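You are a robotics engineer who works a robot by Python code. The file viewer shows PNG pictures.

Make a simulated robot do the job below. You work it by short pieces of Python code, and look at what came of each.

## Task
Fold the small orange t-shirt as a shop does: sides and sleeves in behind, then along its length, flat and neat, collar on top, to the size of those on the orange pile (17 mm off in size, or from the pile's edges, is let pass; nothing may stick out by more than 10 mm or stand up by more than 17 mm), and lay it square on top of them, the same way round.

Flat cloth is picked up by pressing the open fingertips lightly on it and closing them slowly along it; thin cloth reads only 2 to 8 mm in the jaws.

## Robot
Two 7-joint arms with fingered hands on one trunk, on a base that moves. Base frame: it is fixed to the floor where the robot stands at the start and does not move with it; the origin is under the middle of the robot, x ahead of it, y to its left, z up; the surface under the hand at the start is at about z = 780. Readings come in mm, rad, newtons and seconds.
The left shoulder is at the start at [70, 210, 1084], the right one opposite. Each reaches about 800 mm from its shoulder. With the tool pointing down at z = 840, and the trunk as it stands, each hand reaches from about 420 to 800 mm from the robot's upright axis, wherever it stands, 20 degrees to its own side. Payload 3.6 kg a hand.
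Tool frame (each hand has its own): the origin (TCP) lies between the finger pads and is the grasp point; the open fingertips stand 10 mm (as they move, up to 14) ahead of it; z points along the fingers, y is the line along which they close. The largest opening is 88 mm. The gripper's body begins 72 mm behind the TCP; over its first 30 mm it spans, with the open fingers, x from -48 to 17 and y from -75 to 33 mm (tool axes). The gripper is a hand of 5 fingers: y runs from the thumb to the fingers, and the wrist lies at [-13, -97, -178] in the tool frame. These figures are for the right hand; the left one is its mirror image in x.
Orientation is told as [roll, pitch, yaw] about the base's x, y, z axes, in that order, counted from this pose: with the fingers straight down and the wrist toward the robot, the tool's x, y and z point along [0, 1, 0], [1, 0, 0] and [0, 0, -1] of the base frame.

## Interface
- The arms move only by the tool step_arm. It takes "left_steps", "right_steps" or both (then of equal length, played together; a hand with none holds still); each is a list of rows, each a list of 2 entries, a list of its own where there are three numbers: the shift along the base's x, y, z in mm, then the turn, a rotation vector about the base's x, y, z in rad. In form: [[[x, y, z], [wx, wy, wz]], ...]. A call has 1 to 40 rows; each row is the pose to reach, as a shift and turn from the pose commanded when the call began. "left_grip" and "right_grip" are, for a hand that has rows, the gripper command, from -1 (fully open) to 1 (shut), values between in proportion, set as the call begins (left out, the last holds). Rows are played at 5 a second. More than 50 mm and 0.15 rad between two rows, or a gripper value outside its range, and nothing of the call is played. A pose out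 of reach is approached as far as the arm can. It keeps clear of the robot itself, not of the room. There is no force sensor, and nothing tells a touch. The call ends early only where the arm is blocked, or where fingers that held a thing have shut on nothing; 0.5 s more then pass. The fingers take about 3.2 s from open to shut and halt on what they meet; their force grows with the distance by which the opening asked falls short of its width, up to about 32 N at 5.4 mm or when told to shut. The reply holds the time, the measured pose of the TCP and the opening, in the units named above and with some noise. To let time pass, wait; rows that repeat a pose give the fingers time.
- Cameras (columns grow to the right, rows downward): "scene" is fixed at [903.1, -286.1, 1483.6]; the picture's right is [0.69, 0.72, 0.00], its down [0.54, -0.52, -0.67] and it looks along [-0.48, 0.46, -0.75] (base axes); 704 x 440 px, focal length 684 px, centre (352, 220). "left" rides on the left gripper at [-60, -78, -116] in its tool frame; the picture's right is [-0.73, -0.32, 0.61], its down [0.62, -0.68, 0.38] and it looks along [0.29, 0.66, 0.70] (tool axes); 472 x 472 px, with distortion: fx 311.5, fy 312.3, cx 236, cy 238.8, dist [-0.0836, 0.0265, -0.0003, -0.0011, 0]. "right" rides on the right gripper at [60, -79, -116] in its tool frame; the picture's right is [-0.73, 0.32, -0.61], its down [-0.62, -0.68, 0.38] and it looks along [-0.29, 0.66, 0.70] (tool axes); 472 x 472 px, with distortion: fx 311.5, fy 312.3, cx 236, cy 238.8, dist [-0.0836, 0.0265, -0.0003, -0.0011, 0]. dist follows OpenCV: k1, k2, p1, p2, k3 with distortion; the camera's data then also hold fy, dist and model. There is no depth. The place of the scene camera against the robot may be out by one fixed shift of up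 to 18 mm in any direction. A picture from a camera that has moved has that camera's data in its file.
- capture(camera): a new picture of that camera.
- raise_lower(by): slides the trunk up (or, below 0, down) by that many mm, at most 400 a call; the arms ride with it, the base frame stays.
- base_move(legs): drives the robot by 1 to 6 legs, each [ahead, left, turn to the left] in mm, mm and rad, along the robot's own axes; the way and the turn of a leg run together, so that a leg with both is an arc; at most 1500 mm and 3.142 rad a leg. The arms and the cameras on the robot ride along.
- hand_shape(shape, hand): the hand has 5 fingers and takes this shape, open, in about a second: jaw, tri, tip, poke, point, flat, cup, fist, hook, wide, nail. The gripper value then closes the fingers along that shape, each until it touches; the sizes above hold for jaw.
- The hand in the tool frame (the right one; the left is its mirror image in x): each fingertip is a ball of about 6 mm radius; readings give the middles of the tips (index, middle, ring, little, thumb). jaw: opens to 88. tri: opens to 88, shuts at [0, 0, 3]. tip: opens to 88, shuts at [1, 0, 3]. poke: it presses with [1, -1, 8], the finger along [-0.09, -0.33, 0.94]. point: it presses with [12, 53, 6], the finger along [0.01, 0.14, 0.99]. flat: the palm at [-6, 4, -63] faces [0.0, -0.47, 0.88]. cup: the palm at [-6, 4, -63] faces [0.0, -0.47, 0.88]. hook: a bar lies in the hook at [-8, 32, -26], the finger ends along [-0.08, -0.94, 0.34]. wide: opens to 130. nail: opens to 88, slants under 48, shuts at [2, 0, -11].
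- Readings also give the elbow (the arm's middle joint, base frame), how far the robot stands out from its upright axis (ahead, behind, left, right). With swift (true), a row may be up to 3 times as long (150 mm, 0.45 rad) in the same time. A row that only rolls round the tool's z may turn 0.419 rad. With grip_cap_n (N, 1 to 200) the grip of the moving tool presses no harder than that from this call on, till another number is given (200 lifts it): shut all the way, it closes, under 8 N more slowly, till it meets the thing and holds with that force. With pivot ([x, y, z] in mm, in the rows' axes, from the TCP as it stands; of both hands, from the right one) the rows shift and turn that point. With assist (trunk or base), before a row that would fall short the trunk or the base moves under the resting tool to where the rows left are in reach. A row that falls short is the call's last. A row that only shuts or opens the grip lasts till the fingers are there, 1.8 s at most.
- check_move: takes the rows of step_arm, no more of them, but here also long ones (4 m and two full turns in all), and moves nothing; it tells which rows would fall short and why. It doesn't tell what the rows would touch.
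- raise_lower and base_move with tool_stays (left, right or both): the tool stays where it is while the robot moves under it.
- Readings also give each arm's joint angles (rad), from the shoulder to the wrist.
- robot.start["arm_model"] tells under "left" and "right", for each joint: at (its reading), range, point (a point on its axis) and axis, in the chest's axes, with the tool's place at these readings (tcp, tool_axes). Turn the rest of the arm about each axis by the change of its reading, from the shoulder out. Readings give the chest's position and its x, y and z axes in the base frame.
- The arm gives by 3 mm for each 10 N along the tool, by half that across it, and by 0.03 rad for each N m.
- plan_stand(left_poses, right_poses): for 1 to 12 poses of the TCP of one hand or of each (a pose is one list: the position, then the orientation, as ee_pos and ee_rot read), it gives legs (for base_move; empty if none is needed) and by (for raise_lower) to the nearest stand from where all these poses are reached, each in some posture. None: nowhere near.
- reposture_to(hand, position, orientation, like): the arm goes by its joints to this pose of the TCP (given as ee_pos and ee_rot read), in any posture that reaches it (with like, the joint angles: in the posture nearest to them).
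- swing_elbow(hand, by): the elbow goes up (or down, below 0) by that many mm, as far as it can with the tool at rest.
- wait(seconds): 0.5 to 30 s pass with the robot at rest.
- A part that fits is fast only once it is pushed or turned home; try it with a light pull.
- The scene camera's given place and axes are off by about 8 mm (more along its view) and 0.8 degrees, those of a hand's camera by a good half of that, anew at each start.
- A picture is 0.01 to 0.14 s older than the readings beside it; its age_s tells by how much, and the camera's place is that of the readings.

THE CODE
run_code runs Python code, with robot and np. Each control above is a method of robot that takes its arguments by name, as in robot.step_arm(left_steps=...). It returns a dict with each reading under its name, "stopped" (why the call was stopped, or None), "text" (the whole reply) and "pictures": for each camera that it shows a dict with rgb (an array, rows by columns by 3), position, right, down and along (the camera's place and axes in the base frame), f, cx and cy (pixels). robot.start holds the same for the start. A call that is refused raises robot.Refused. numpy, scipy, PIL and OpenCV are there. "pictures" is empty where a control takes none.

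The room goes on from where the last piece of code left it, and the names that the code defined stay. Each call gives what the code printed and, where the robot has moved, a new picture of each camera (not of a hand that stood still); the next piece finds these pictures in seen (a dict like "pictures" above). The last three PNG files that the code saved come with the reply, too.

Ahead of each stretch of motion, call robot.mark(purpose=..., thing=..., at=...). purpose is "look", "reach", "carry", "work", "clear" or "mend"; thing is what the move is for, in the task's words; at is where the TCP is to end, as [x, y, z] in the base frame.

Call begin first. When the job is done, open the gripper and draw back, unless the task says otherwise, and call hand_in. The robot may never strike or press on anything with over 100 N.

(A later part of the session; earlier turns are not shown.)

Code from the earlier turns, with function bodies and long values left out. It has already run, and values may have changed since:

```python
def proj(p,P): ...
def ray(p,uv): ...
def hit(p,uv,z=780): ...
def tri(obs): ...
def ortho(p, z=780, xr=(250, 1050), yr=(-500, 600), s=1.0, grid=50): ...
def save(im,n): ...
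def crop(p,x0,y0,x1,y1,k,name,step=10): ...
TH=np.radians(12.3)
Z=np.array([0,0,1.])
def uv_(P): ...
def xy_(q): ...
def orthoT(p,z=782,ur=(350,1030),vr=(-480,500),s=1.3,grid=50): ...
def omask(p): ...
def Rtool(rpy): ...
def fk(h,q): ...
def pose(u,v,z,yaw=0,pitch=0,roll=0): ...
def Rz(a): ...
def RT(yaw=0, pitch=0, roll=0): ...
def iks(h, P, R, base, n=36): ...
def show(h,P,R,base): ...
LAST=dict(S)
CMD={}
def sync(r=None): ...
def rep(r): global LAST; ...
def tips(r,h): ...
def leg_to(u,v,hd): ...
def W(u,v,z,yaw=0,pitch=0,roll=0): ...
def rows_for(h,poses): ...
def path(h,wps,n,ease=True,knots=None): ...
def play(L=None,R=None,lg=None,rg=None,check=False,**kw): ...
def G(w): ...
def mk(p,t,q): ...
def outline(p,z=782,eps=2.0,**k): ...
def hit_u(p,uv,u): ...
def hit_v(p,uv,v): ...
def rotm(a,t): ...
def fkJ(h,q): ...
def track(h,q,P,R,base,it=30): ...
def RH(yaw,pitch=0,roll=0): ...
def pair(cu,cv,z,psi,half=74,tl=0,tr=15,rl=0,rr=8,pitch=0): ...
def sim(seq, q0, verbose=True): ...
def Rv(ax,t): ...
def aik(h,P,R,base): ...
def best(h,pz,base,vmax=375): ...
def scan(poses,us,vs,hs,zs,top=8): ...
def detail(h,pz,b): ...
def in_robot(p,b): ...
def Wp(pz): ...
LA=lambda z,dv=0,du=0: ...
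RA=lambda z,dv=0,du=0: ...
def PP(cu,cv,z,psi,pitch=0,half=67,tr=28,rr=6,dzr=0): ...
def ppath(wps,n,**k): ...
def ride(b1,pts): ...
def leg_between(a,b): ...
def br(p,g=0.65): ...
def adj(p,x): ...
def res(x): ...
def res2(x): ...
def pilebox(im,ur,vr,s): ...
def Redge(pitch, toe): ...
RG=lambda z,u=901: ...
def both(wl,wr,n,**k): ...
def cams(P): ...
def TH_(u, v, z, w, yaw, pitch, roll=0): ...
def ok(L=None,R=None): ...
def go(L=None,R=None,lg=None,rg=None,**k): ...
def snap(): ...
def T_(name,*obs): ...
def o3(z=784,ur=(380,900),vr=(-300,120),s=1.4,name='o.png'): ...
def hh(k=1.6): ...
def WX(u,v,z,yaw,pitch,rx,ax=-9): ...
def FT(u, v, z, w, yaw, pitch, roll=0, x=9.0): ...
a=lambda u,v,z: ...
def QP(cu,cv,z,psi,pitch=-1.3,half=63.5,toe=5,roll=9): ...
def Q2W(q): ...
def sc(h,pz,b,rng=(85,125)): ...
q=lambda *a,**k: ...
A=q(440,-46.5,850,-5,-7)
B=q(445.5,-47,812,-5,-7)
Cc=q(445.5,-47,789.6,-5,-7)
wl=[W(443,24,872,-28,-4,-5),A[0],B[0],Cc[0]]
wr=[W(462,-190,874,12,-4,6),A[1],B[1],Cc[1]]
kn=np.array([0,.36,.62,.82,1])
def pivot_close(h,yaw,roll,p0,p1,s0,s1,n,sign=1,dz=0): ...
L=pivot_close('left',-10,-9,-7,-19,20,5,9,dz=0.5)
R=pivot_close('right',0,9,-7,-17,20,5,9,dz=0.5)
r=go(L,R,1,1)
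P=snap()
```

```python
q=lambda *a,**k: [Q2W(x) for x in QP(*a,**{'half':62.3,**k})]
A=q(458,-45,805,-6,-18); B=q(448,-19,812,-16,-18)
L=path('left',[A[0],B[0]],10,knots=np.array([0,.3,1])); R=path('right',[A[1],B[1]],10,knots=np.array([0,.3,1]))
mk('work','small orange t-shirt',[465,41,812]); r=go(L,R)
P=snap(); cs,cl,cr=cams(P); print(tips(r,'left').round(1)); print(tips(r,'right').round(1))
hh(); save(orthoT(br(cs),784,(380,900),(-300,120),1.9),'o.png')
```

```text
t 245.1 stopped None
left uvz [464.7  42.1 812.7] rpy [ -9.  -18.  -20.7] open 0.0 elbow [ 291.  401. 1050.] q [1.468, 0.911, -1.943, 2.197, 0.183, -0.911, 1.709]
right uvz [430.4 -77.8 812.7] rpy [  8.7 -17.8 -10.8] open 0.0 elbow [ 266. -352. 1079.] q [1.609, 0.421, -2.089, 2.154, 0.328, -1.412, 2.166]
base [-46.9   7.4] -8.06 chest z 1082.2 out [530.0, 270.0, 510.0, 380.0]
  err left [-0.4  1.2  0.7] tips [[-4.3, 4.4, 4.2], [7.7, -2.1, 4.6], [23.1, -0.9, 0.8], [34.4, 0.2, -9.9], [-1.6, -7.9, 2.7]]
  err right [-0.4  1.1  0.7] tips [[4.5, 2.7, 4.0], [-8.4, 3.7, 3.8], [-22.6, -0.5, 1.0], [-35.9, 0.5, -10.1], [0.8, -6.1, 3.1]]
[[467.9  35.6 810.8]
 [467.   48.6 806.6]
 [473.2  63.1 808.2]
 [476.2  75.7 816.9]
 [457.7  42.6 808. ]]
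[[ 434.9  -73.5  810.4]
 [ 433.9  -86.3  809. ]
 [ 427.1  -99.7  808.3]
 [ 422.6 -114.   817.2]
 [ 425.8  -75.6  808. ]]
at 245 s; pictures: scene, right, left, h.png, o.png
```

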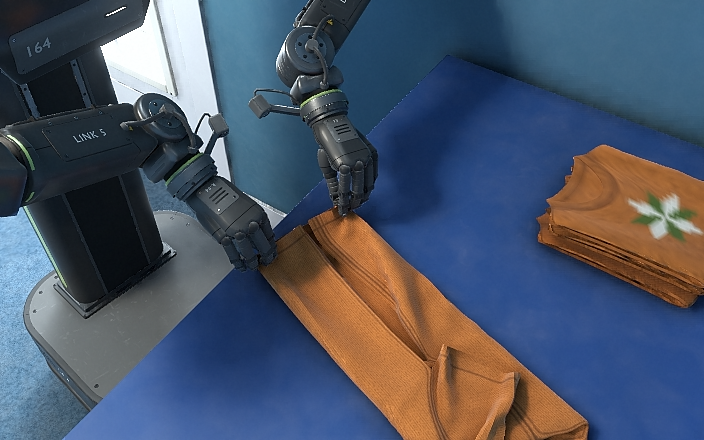

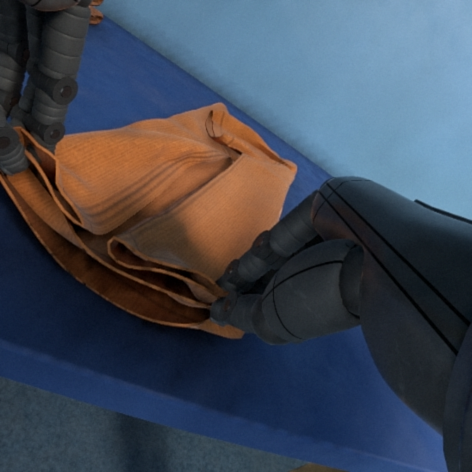

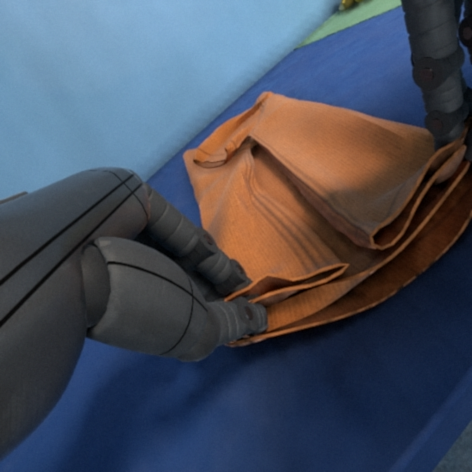

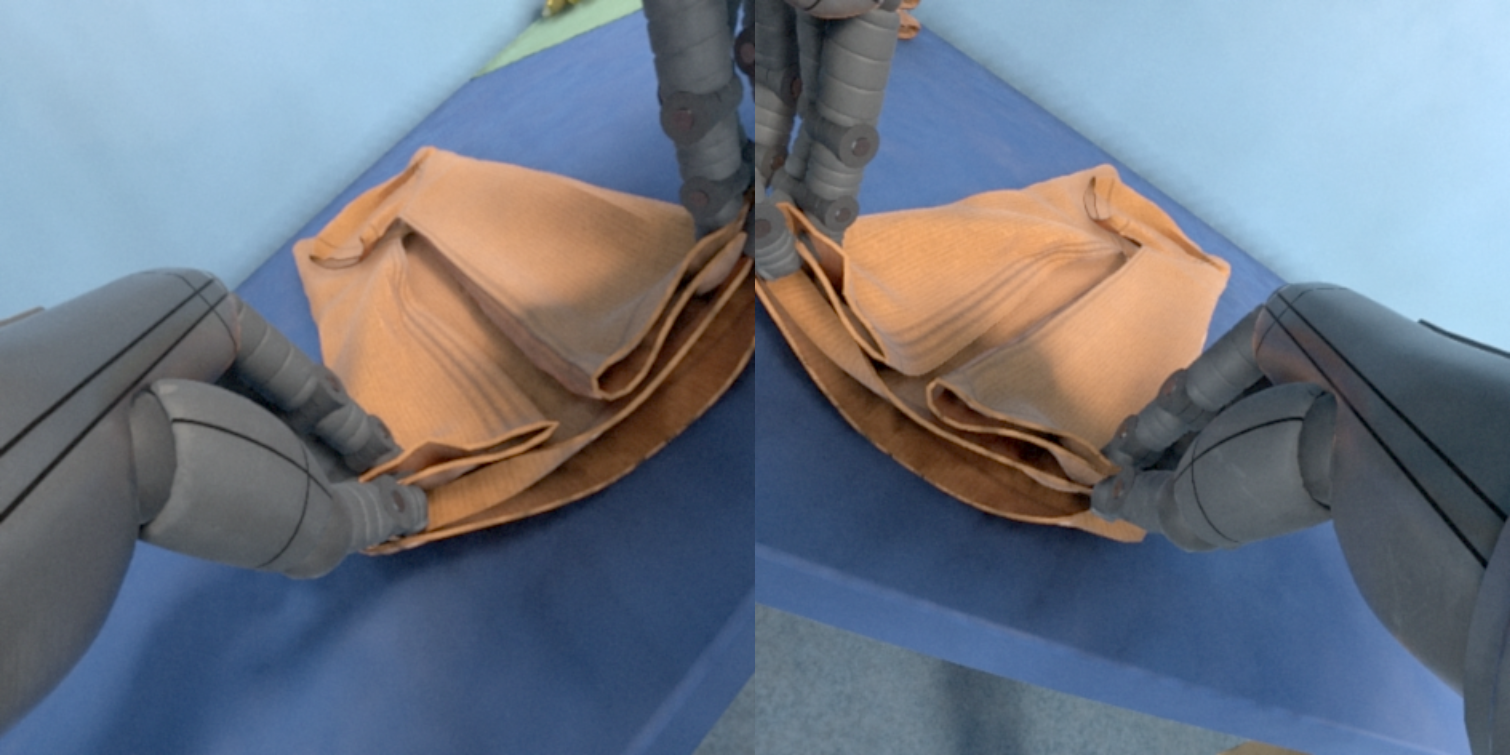

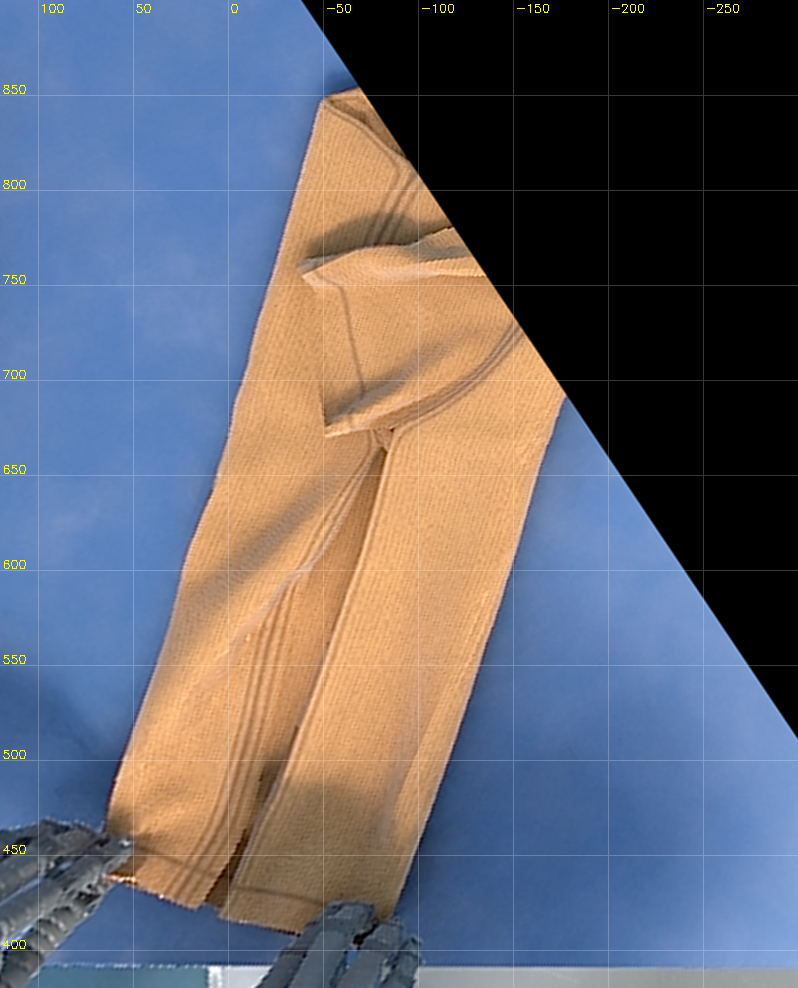

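```python
PSI=-17; dd=np.array([np.cos(np.radians(PSI)),np.sin(np.radians(PSI))]); Fc=np.array([623,-70.5])
def SH(s,h,pitch,half=63.5,**k):
    c=Fc+dd*s; return [Q2W(x) for x in QP(c[0],c[1],785+h,PSI,pitch,half=half,**k)]
def pair(ws,n,**k):
    c=np.array([(CMD['left'][0]+CMD['right'][0])/2]+[(a[0]+b[0])/2 for a,b in ws])
    d=np.linalg.norm(np.diff(c,axis=0),axis=1)+1; kn=np.r_[0,np.cumsum(d)]/d.sum()
    return path('left',[a for a,b in ws],n,knots=kn,**k),path('right',[b for a,b in ws],n,knots=kn,**k)
L,R=pair([SH(-152,98,-12),SH(-80,158,-4)],12)
mk('work','small orange t-shirt',[806,-126,805]); r=go(L,R)
P=snap(); cs,cl,cr=cams(P)
hh(); crop(br(cs),300,130,640,440,3.2,'a.png')
```

```text
t 248.1 stopped None
left uvz [564.6  14.6 943.8] rpy [ -8.9  -4.2 -22. ] open 0.0 elbow [ 323.  339. 1158.] q [1.897, 0.668, -1.93, 1.71, 1.295, -0.801, 1.03]
right uvz [ 528.1 -107.7  943.3] rpy [  8.9  -4.3 -11.9] open 0.0 elbow [ 248. -361. 1170.] q [1.908, 0.469, -1.911, 1.766, 1.093, -1.082, 1.6]
base [-46.9   7.4] -8.06 chest z 1084.5 out [640.0, 270.0, 450.0, 390.0]
  err left [-0.5  1.   0.8] tips [[-4.3, 4.4, 4.2], [7.7, -2.1, 4.6], [23.1, -0.9, 0.8], [34.4, 0.2, -9.9], [-1.6, -7.9, 2.7]]
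  err right [0.2 0.2 0.3] tips [[5.2, 3.3, 3.6], [-8.4, 3.7, 3.8], [-22.6, -0.5, 1.0], [-35.9, 0.5, -10.1], [0.8, -6.1, 3.1]]
at 248 s; pictures: scene, right, left, h.png, a.png
```

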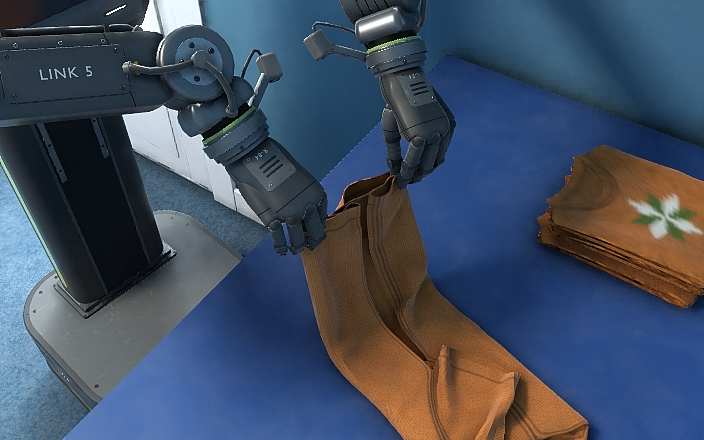

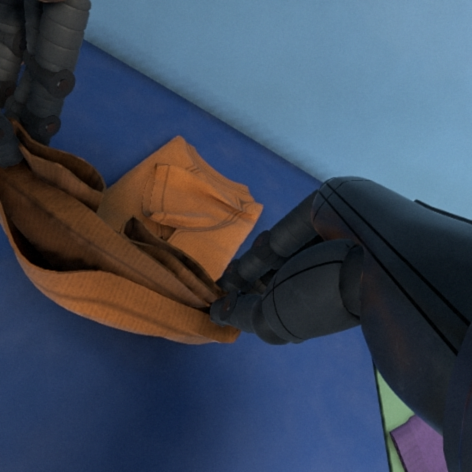

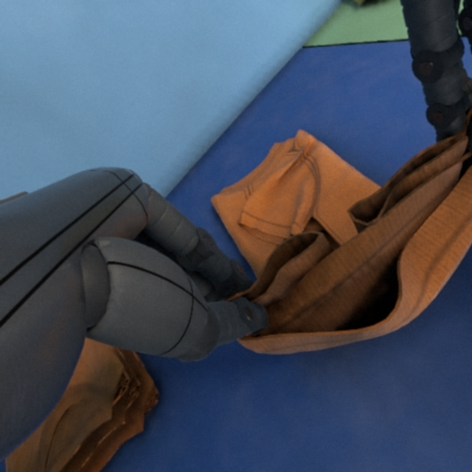

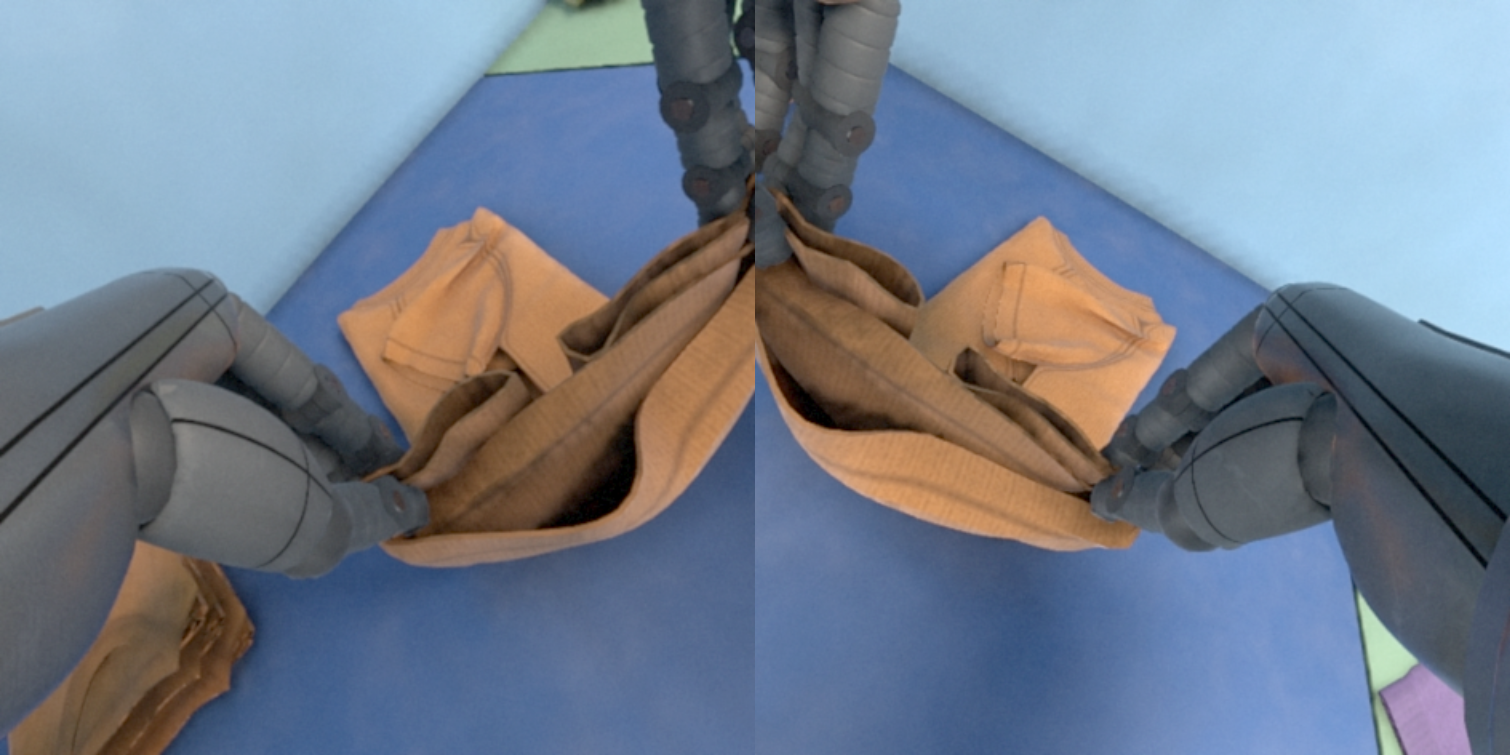

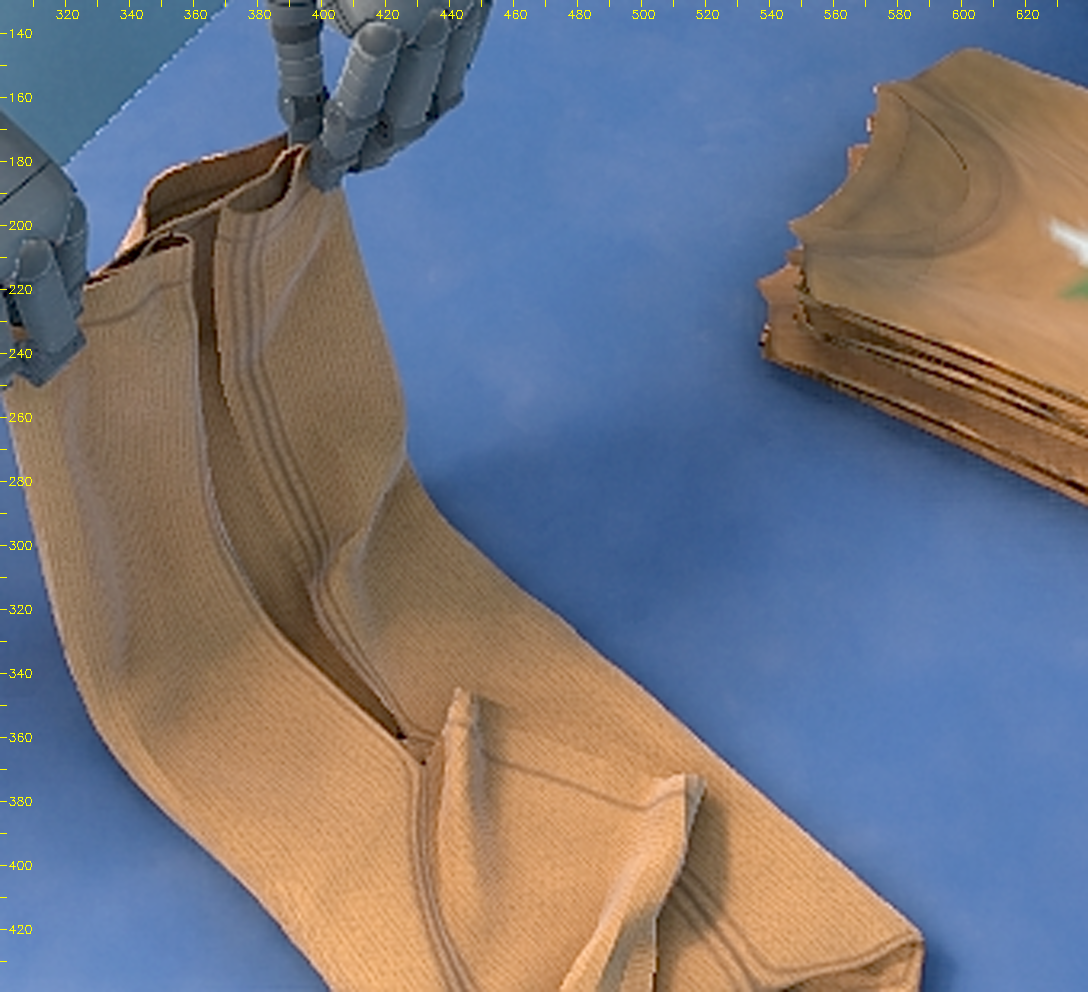

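```python
b=LAST['robot x, y, heading']; b0=uv_([b[0],b[1],0])[:2]; t=b0+dd*165
r=robot.base_move(legs=[leg_to(t[0],t[1],np.degrees(b[2]-TH))]); rep(r); sync()
P=snap(); cs,cl,cr=cams(P)
hh(); o3(786,(600,900),(-260,20),2.2)
```

```text
t 250.5 stopped None
left uvz [720.4 -36.  942.8] rpy [ -8.9  -4.1 -22.1] open 0.0 elbow [ 479.  290. 1157.] q [1.895, 0.667, -1.929, 1.709, 1.293, -0.801, 1.031]
right uvz [ 683.6 -156.9  942.3] rpy [  9.2  -3.9 -12.1] open 0.0 elbow [ 401. -410. 1169.] q [1.906, 0.469, -1.908, 1.761, 1.1, -1.079, 1.597]
base [109.6 -37.4] -8.52 chest z 1084.4 out [640.0, 270.0, 450.0, 390.0]
at 251 s; pictures: scene, right, left, h.png, o.png
```

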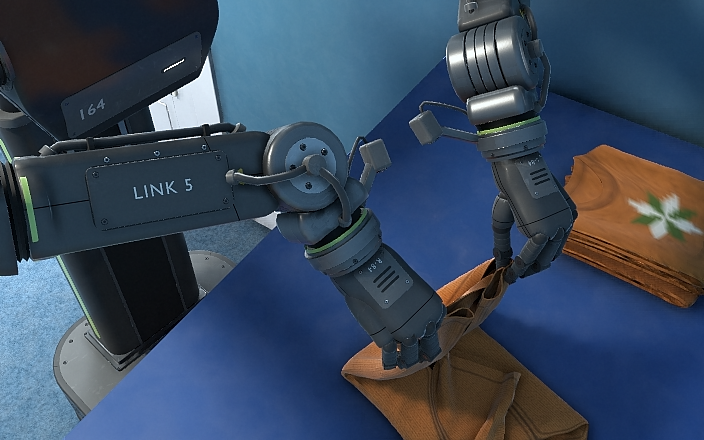

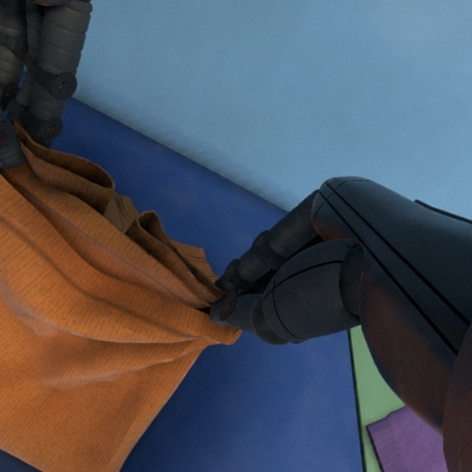

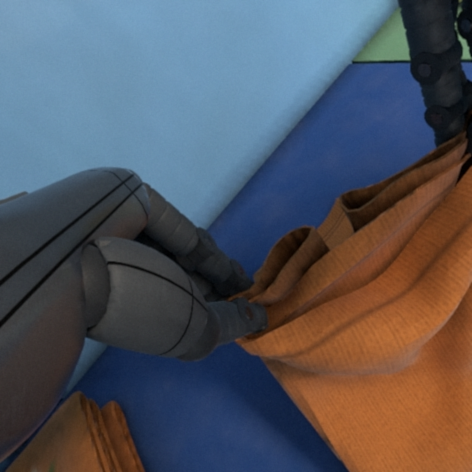

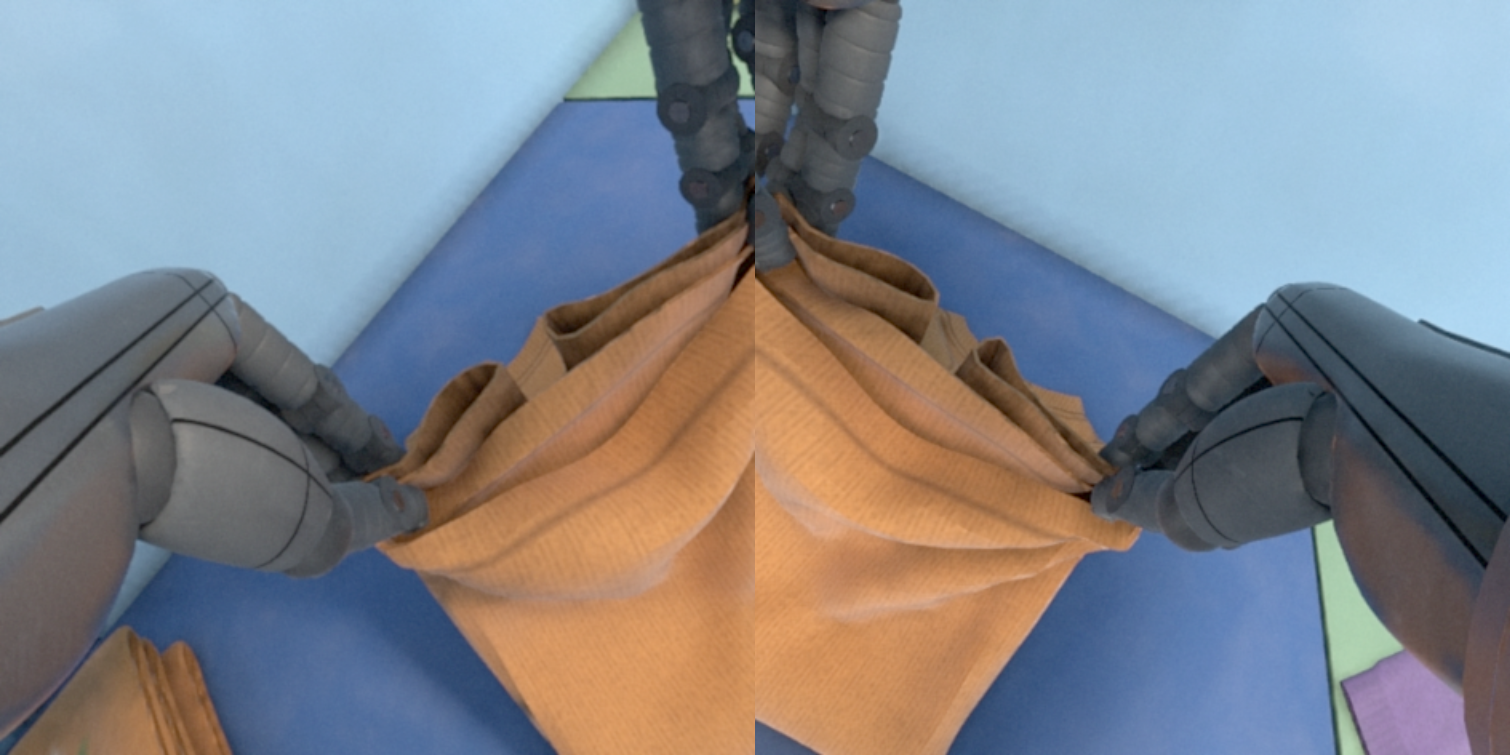

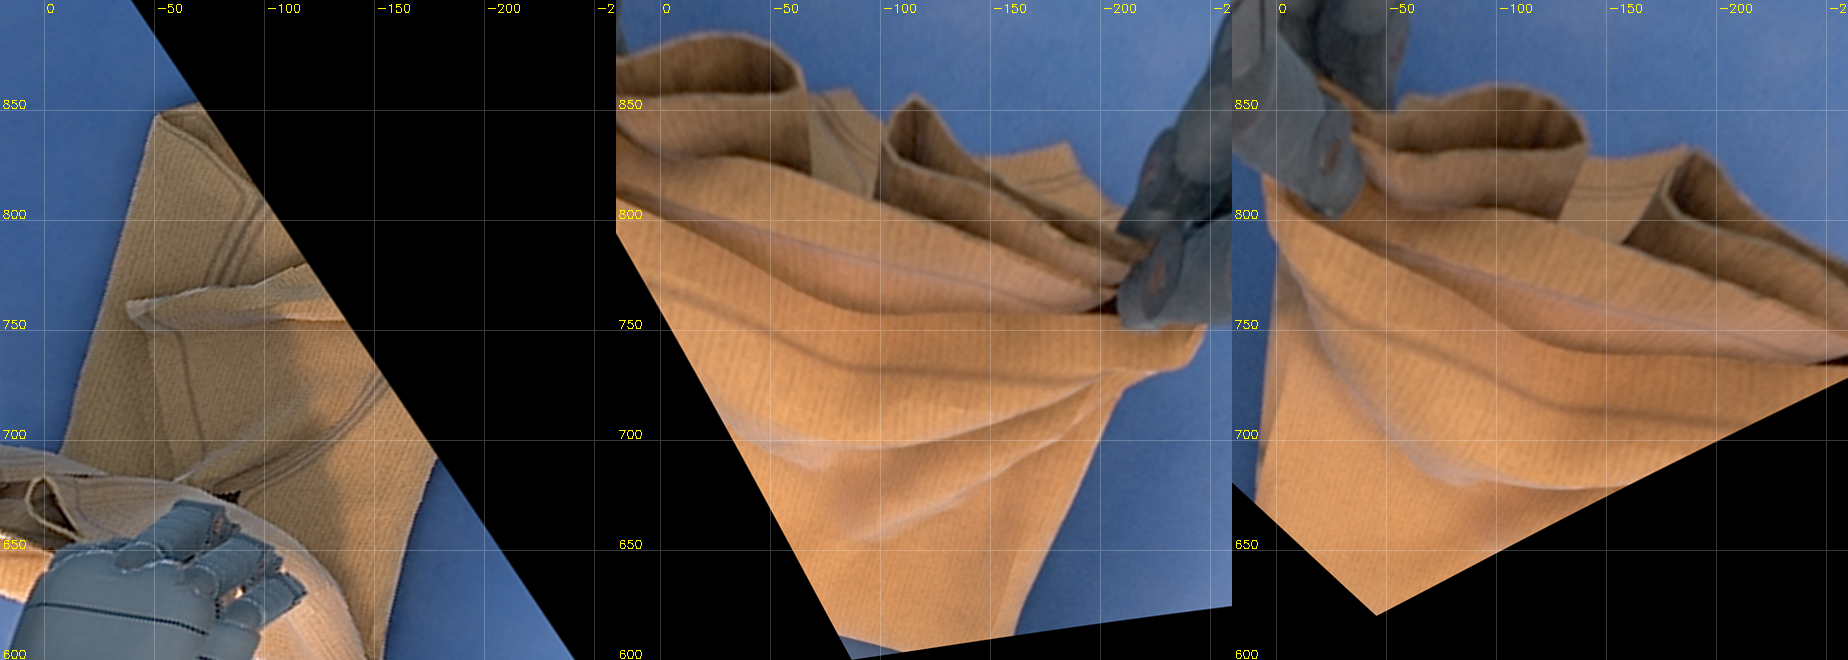

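```python
L,R=pair([SH(145,112,0,64),SH(178,66,2,64.5),SH(191,32,2,64.5)],14)
r=go(L,R)
P=snap(); cs,cl,cr=cams(P)
hh(); o3(800,(560,900),(-260,40),2.0)
```

```text
t 255.2 stopped None
left uvz [824.  -64.7 817.4] rpy [ -9.2   1.8 -22.2] open 0.0 elbow [ 517.  171. 1063.] q [1.529, 0.274, -1.852, 0.848, 1.641, -0.695, 0.428]
right uvz [ 785.9 -187.1  817.7] rpy [  9.    1.8 -11.9] open 0.0 elbow [ 442. -350. 1076.] q [1.578, 0.25, -1.915, 1.058, 1.243, -0.806, 1.162]
base [109.7 -37.4] -8.52 chest z 1083.7 out [750.0, 270.0, 340.0, 340.0]
  err left [-0.5 -0.1  0.4] tips [[-4.3, 4.4, 4.2], [7.7, -2.1, 4.6], [23.1, -0.9, 0.8], [34.4, 0.2, -9.9], [-1.6, -7.9, 2.7]]
  err right [-0.9  0.9  0.7] tips [[5.2, 3.3, 3.6], [-9.3, 3.7, 3.4], [-22.6, -0.5, 1.0], [-35.9, 0.5, -10.1], [0.8, -6.1, 3.1]]
at 255 s; pictures: scene, right, left, h.png, o.png
```

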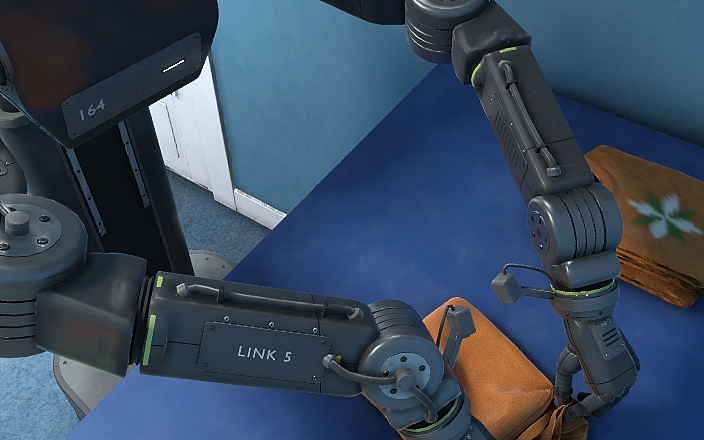

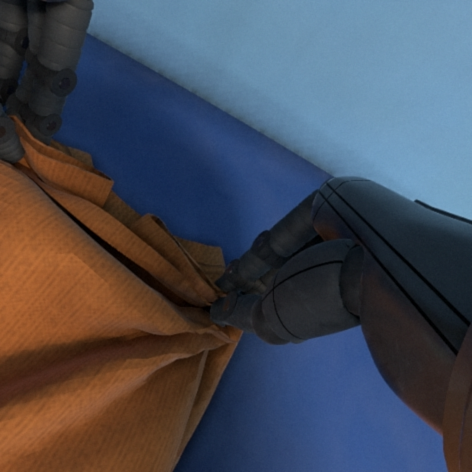

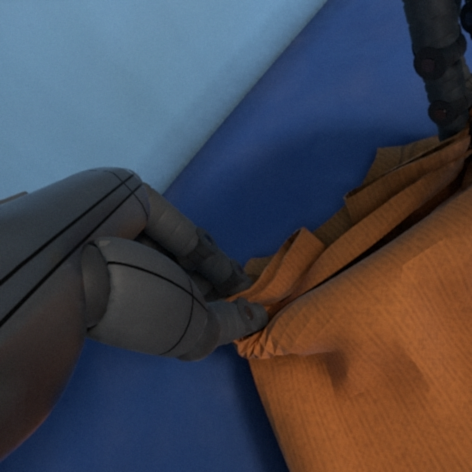

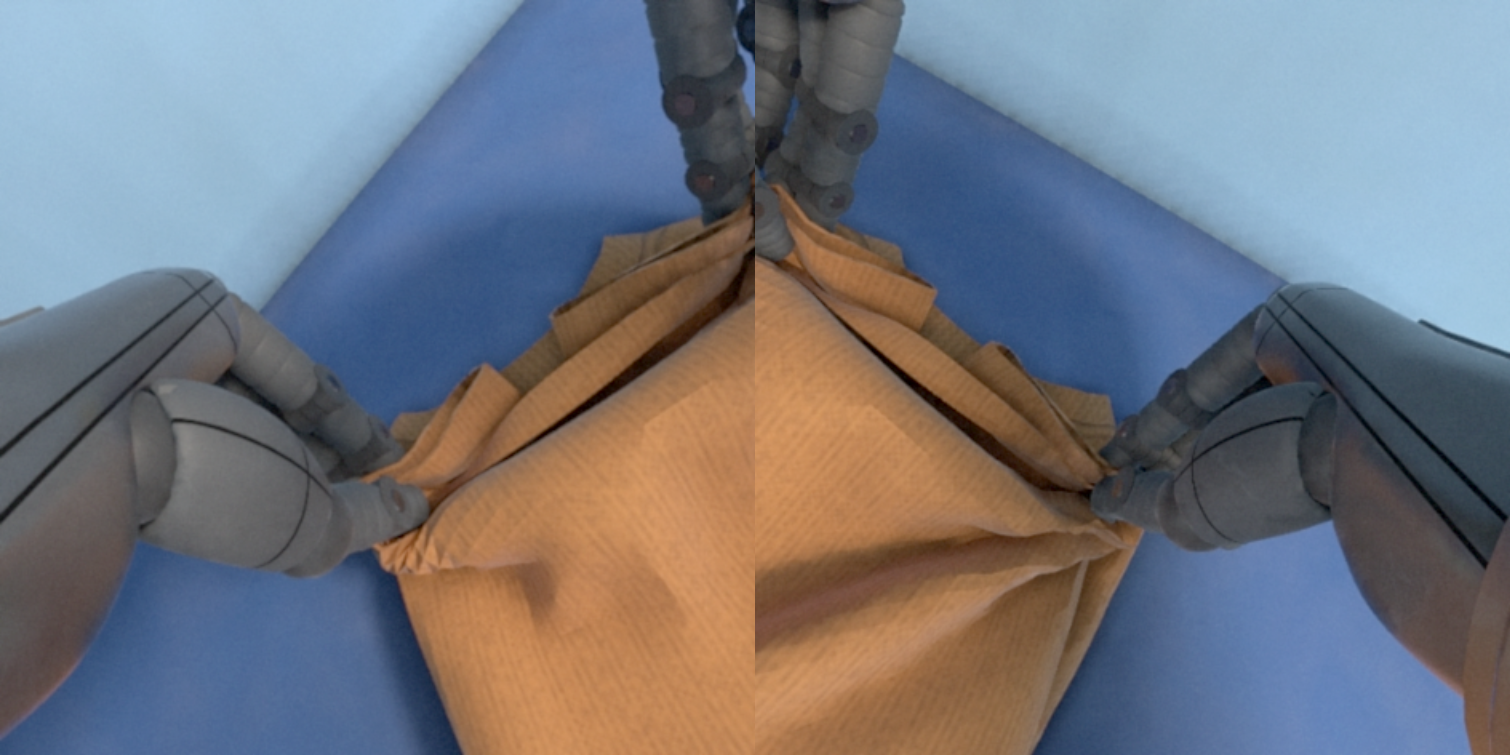

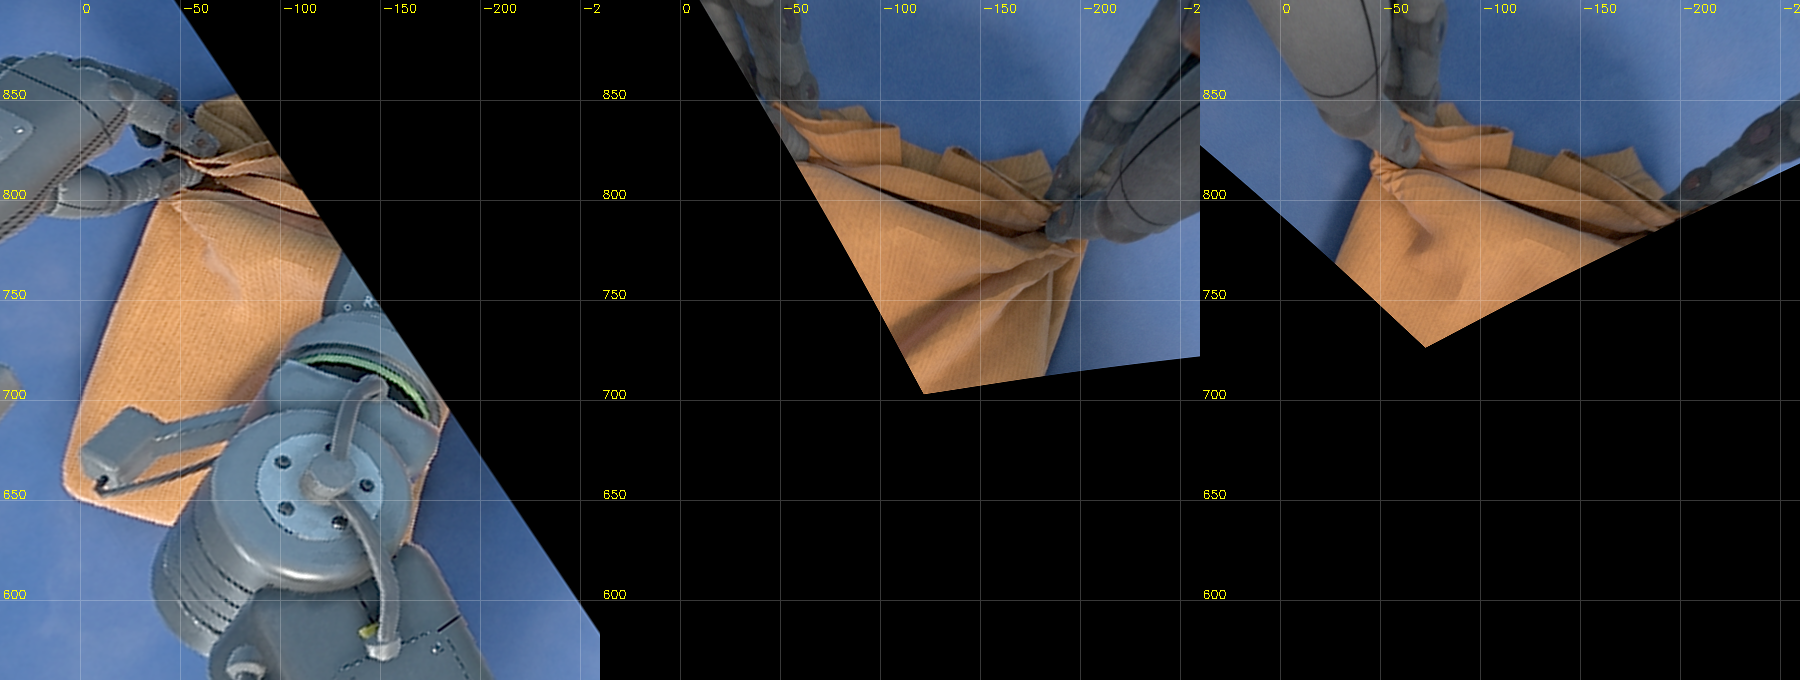

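```python
L,R=pair([SH(191,20,1,65)],3); r=go(L,R)
L,R=pair([SH(204,17,-1,65),SH(226,17,-3,65.5)],8,ease=False)
r=go(L,R,G(40),G(40))
P=snap(); cs,cl,cr=cams(P); print(tips(r,'left').round(1)); print(tips(r,'right').round(1))
hh(); o3(795,(560,900),(-260,40),2.0)
```

```text
t 256.2 stopped None
left uvz [824.3 -64.4 805.3] rpy [ -9.1   1.2 -22.2] open 0.0 elbow [ 516.  170. 1056.] q [1.504, 0.272, -1.854, 0.841, 1.623, -0.665, 0.431]
right uvz [ 785.7 -187.6  806.1] rpy [  9.    1.1 -11.9] open 0.0 elbow [ 441. -350. 1069.] q [1.557, 0.248, -1.922, 1.056, 1.208, -0.784, 1.189]
base [109.7 -37.4] -8.52 chest z 1083.7 out [750.0, 270.0, 340.0, 340.0]
  err left [-0.4 -0.2  0.3] tips [[-4.3, 4.4, 4.2], [7.7, -2.1, 4.6], [23.1, -0.9, 0.8], [34.4, 0.2, -9.9], [-1.6, -7.9, 2.7]]
  err right [-1.   0.9  1.1] tips [[5.2, 3.3, 3.6], [-9.3, 3.0, 4.5], [-22.6, -0.5, 1.0], [-35.9, 0.5, -10.1], [0.8, -6.1, 3.1]]
t 259.1 stopped None
left uvz [857.8 -73.7 802.4] rpy [ -9.   -2.8 -22.1] open 39.6 elbow [ 511.  123. 1034.] q [1.422, 0.122, -1.737, 0.504, 1.71, -0.641, 0.168]
right uvz [ 819.1 -198.6  803. ] rpy [  9.   -2.8 -11.9] open 39.6 elbow [ 446. -328. 1058.] q [1.518, 0.173, -1.934, 0.855, 1.237, -0.689, 1.091]
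base [109.7 -37.4] -8.52 chest z 1084.3 out [800.0, 270.0, 290.0, 310.0]
  err left [-0.5  0.2  0.4] tips [[-4.9, 26.6, 4.6], [8.7, 26.3, 3.2], [23.1, 25.3, 0.1], [35.6, 28.6, -10.4], [-0.5, -27.1, 3.8]]
  err right [-0.9  0.7  1. ] tips [[4.3, 25.6, 2.6], [-8.8, 25.9, 4.2], [-22.9, 26.5, 1.2], [-35.7, 27.7, -9.5], [-0.2, -25.9, 1.8]]
[[880.5 -88.9 799.9]
 [885.4 -76.2 799.2]
 [889.9 -62.2 799.9]
 [897.9 -50.3 808.5]
 [832.5 -64.6 797.4]]
[[ 845.2 -199.3  802.4]
 [ 843.  -211.8  798.8]
 [ 840.6 -226.   799.5]
 [ 838.4 -240.2  808.2]
 [ 793.9 -193.2  799.9]]
at 259 s; pictures: scene, right, left, h.png, o.png
```

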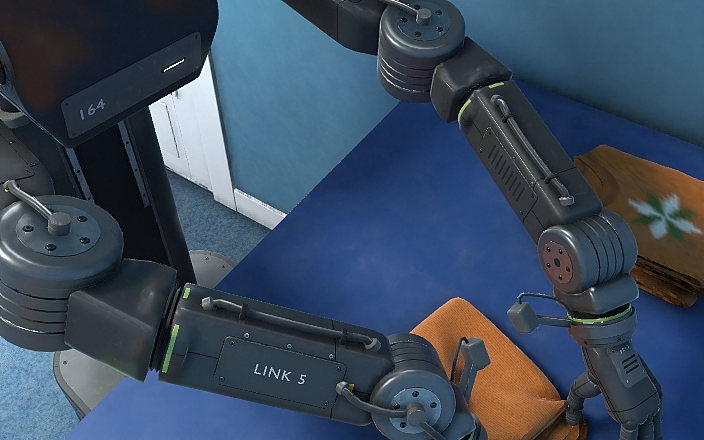

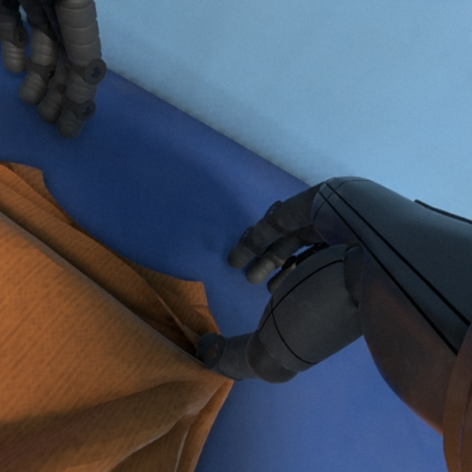

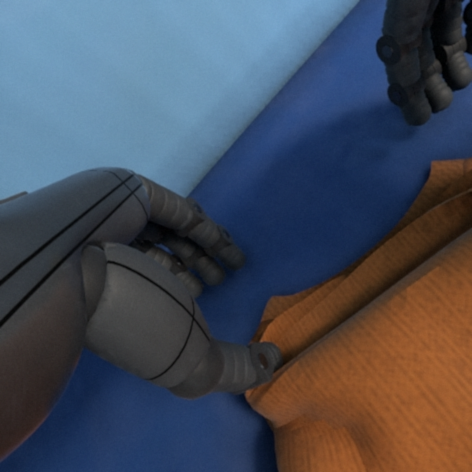

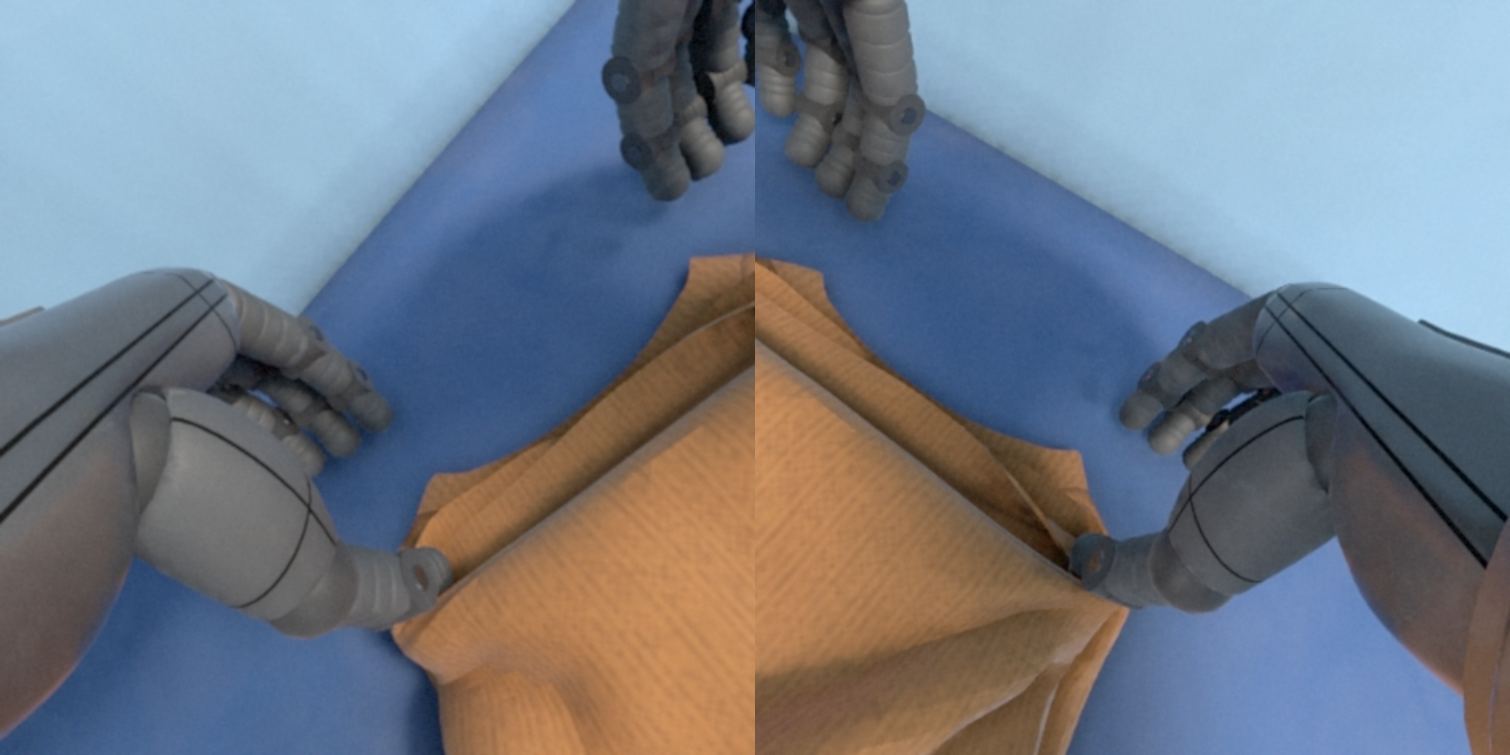

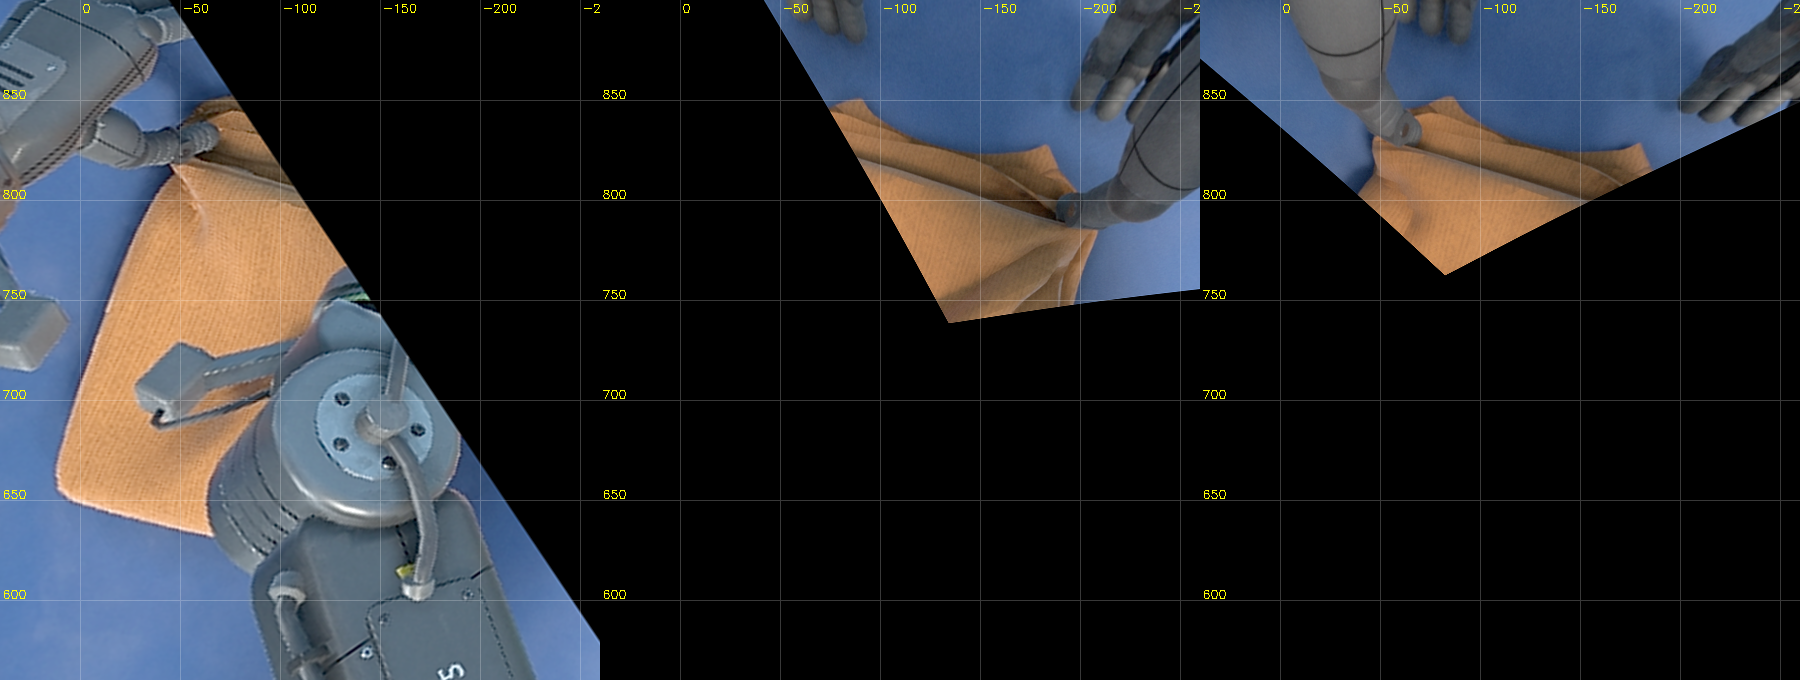

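```python
def RP(cu,cv,z,psi,pitch,half=64,toe=(5,5),roll=(9,9),p0=10):
    l=np.array([-np.sin(np.radians(psi)),np.cos(np.radians(psi))]); A=RT(psi,pitch-p0,0)@RT(0,0,0).T
    return ((np.array([cu+half*l[0],cv+half*l[1],z]),A@RT(-toe[0],p0,-roll[0])),(np.array([cu-half*l[0],cv-half*l[1],z]),A@RT(toe[1],p0,roll[1])))
LAY={'P1':RP(925,241,1030,0,-25),'P2':RP(860,241,1000,0,-30),'P3':RP(790,241,945,0,-38),'P4':RP(728,241,858,0,-45),'P5':RP(670,241,865,0,-45)}
import itertools
res=[]
for u,v,hd,cz in itertools.product((200,240,280,320),(-120,-70,-20,30,80),(0,10,20,30),(1083,1150)):
    s=[(sc('left',q[0],(u,v,hd,cz)),sc('right',q[1],(u,v,hd,cz))) for q in LAY.values()]
    if any(a is None or b is None for a,b in s): continue
    m=min(min(a[0],b[0]) for a,b in s); e=max(a[3] for a,b in s); dm=max(max(a[2],b[2]) for a,b in s)
    res.append((e,m,dm,u,v,hd,cz))
res.sort()
for x in res[:40]: print(x)
```

```text
(400, -0.54, 591, 280, -120, 30, 1150)
(402, -0.64, 559, 320, -120, 30, 1083)
(403, -0.59, 555, 320, -120, 30, 1150)
(403, -0.58, 594, 280, -120, 30, 1083)
(404, -0.36, 590, 240, -120, 20, 1150)
(405, -0.33, 588, 280, -120, 10, 1150)
(406, -0.46, 567, 320, -120, 10, 1083)
(406, -0.4, 563, 320, -120, 10, 1150)
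(406, -0.38, 592, 280, -120, 10, 1083)
(407, -0.5, 527, 320, -120, 20, 1150)
(407, -0.48, 558, 280, -120, 20, 1083)
(408, -0.55, 531, 320, -120, 20, 1083)
(408, -0.44, 554, 280, -120, 20, 1150)
(408, -0.4, 594, 240, -120, 20, 1083)
(446, -0.45, 563, 320, -70, 0, 1083)
(447, -0.41, 559, 320, -70, 0, 1150)
(448, -0.63, 571, 280, -70, 30, 1150)
(448, -0.36, 591, 280, -70, 0, 1083)
(448, -0.33, 587, 280, -70, 0, 1150)
(452, -0.68, 534, 320, -70, 30, 1150)
(452, -0.45, 571, 240, -70, 20, 1150)
(453, -0.72, 538, 320, -70, 30, 1083)
(453, -0.66, 575, 280, -70, 30, 1083)
(454, -0.34, 580, 240, -70, 10, 1150)
(456, -0.55, 528, 320, -70, 10, 1083)
(456, -0.53, 534, 280, -70, 20, 1150)
(456, -0.51, 524, 320, -70, 10, 1150)
(456, -0.47, 555, 280, -70, 10, 1083)
(456, -0.43, 551, 280, -70, 10, 1150)
(456, -0.38, 583, 240, -70, 10, 1083)
(457, -0.49, 575, 240, -70, 20, 1083)
(458, -0.64, 501, 320, -70, 20, 1083)
(458, -0.6, 497, 320, -70, 20, 1150)
(458, -0.57, 538, 280, -70, 20, 1083)
(484, -0.64, 594, 240, -20, 30, 1150)
(488, -0.45, 594, 200, -20, 20, 1150)
(493, -0.71, 555, 280, -20, 30, 1150)
(495, -0.33, 578, 200, -20, 10, 1150)
(496, -0.42, 553, 280, -20, 0, 1150)
(496, -0.32, 584, 240, -20, 0, 1150)
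at 259 s; pictures: none, as the robot has not moved
```

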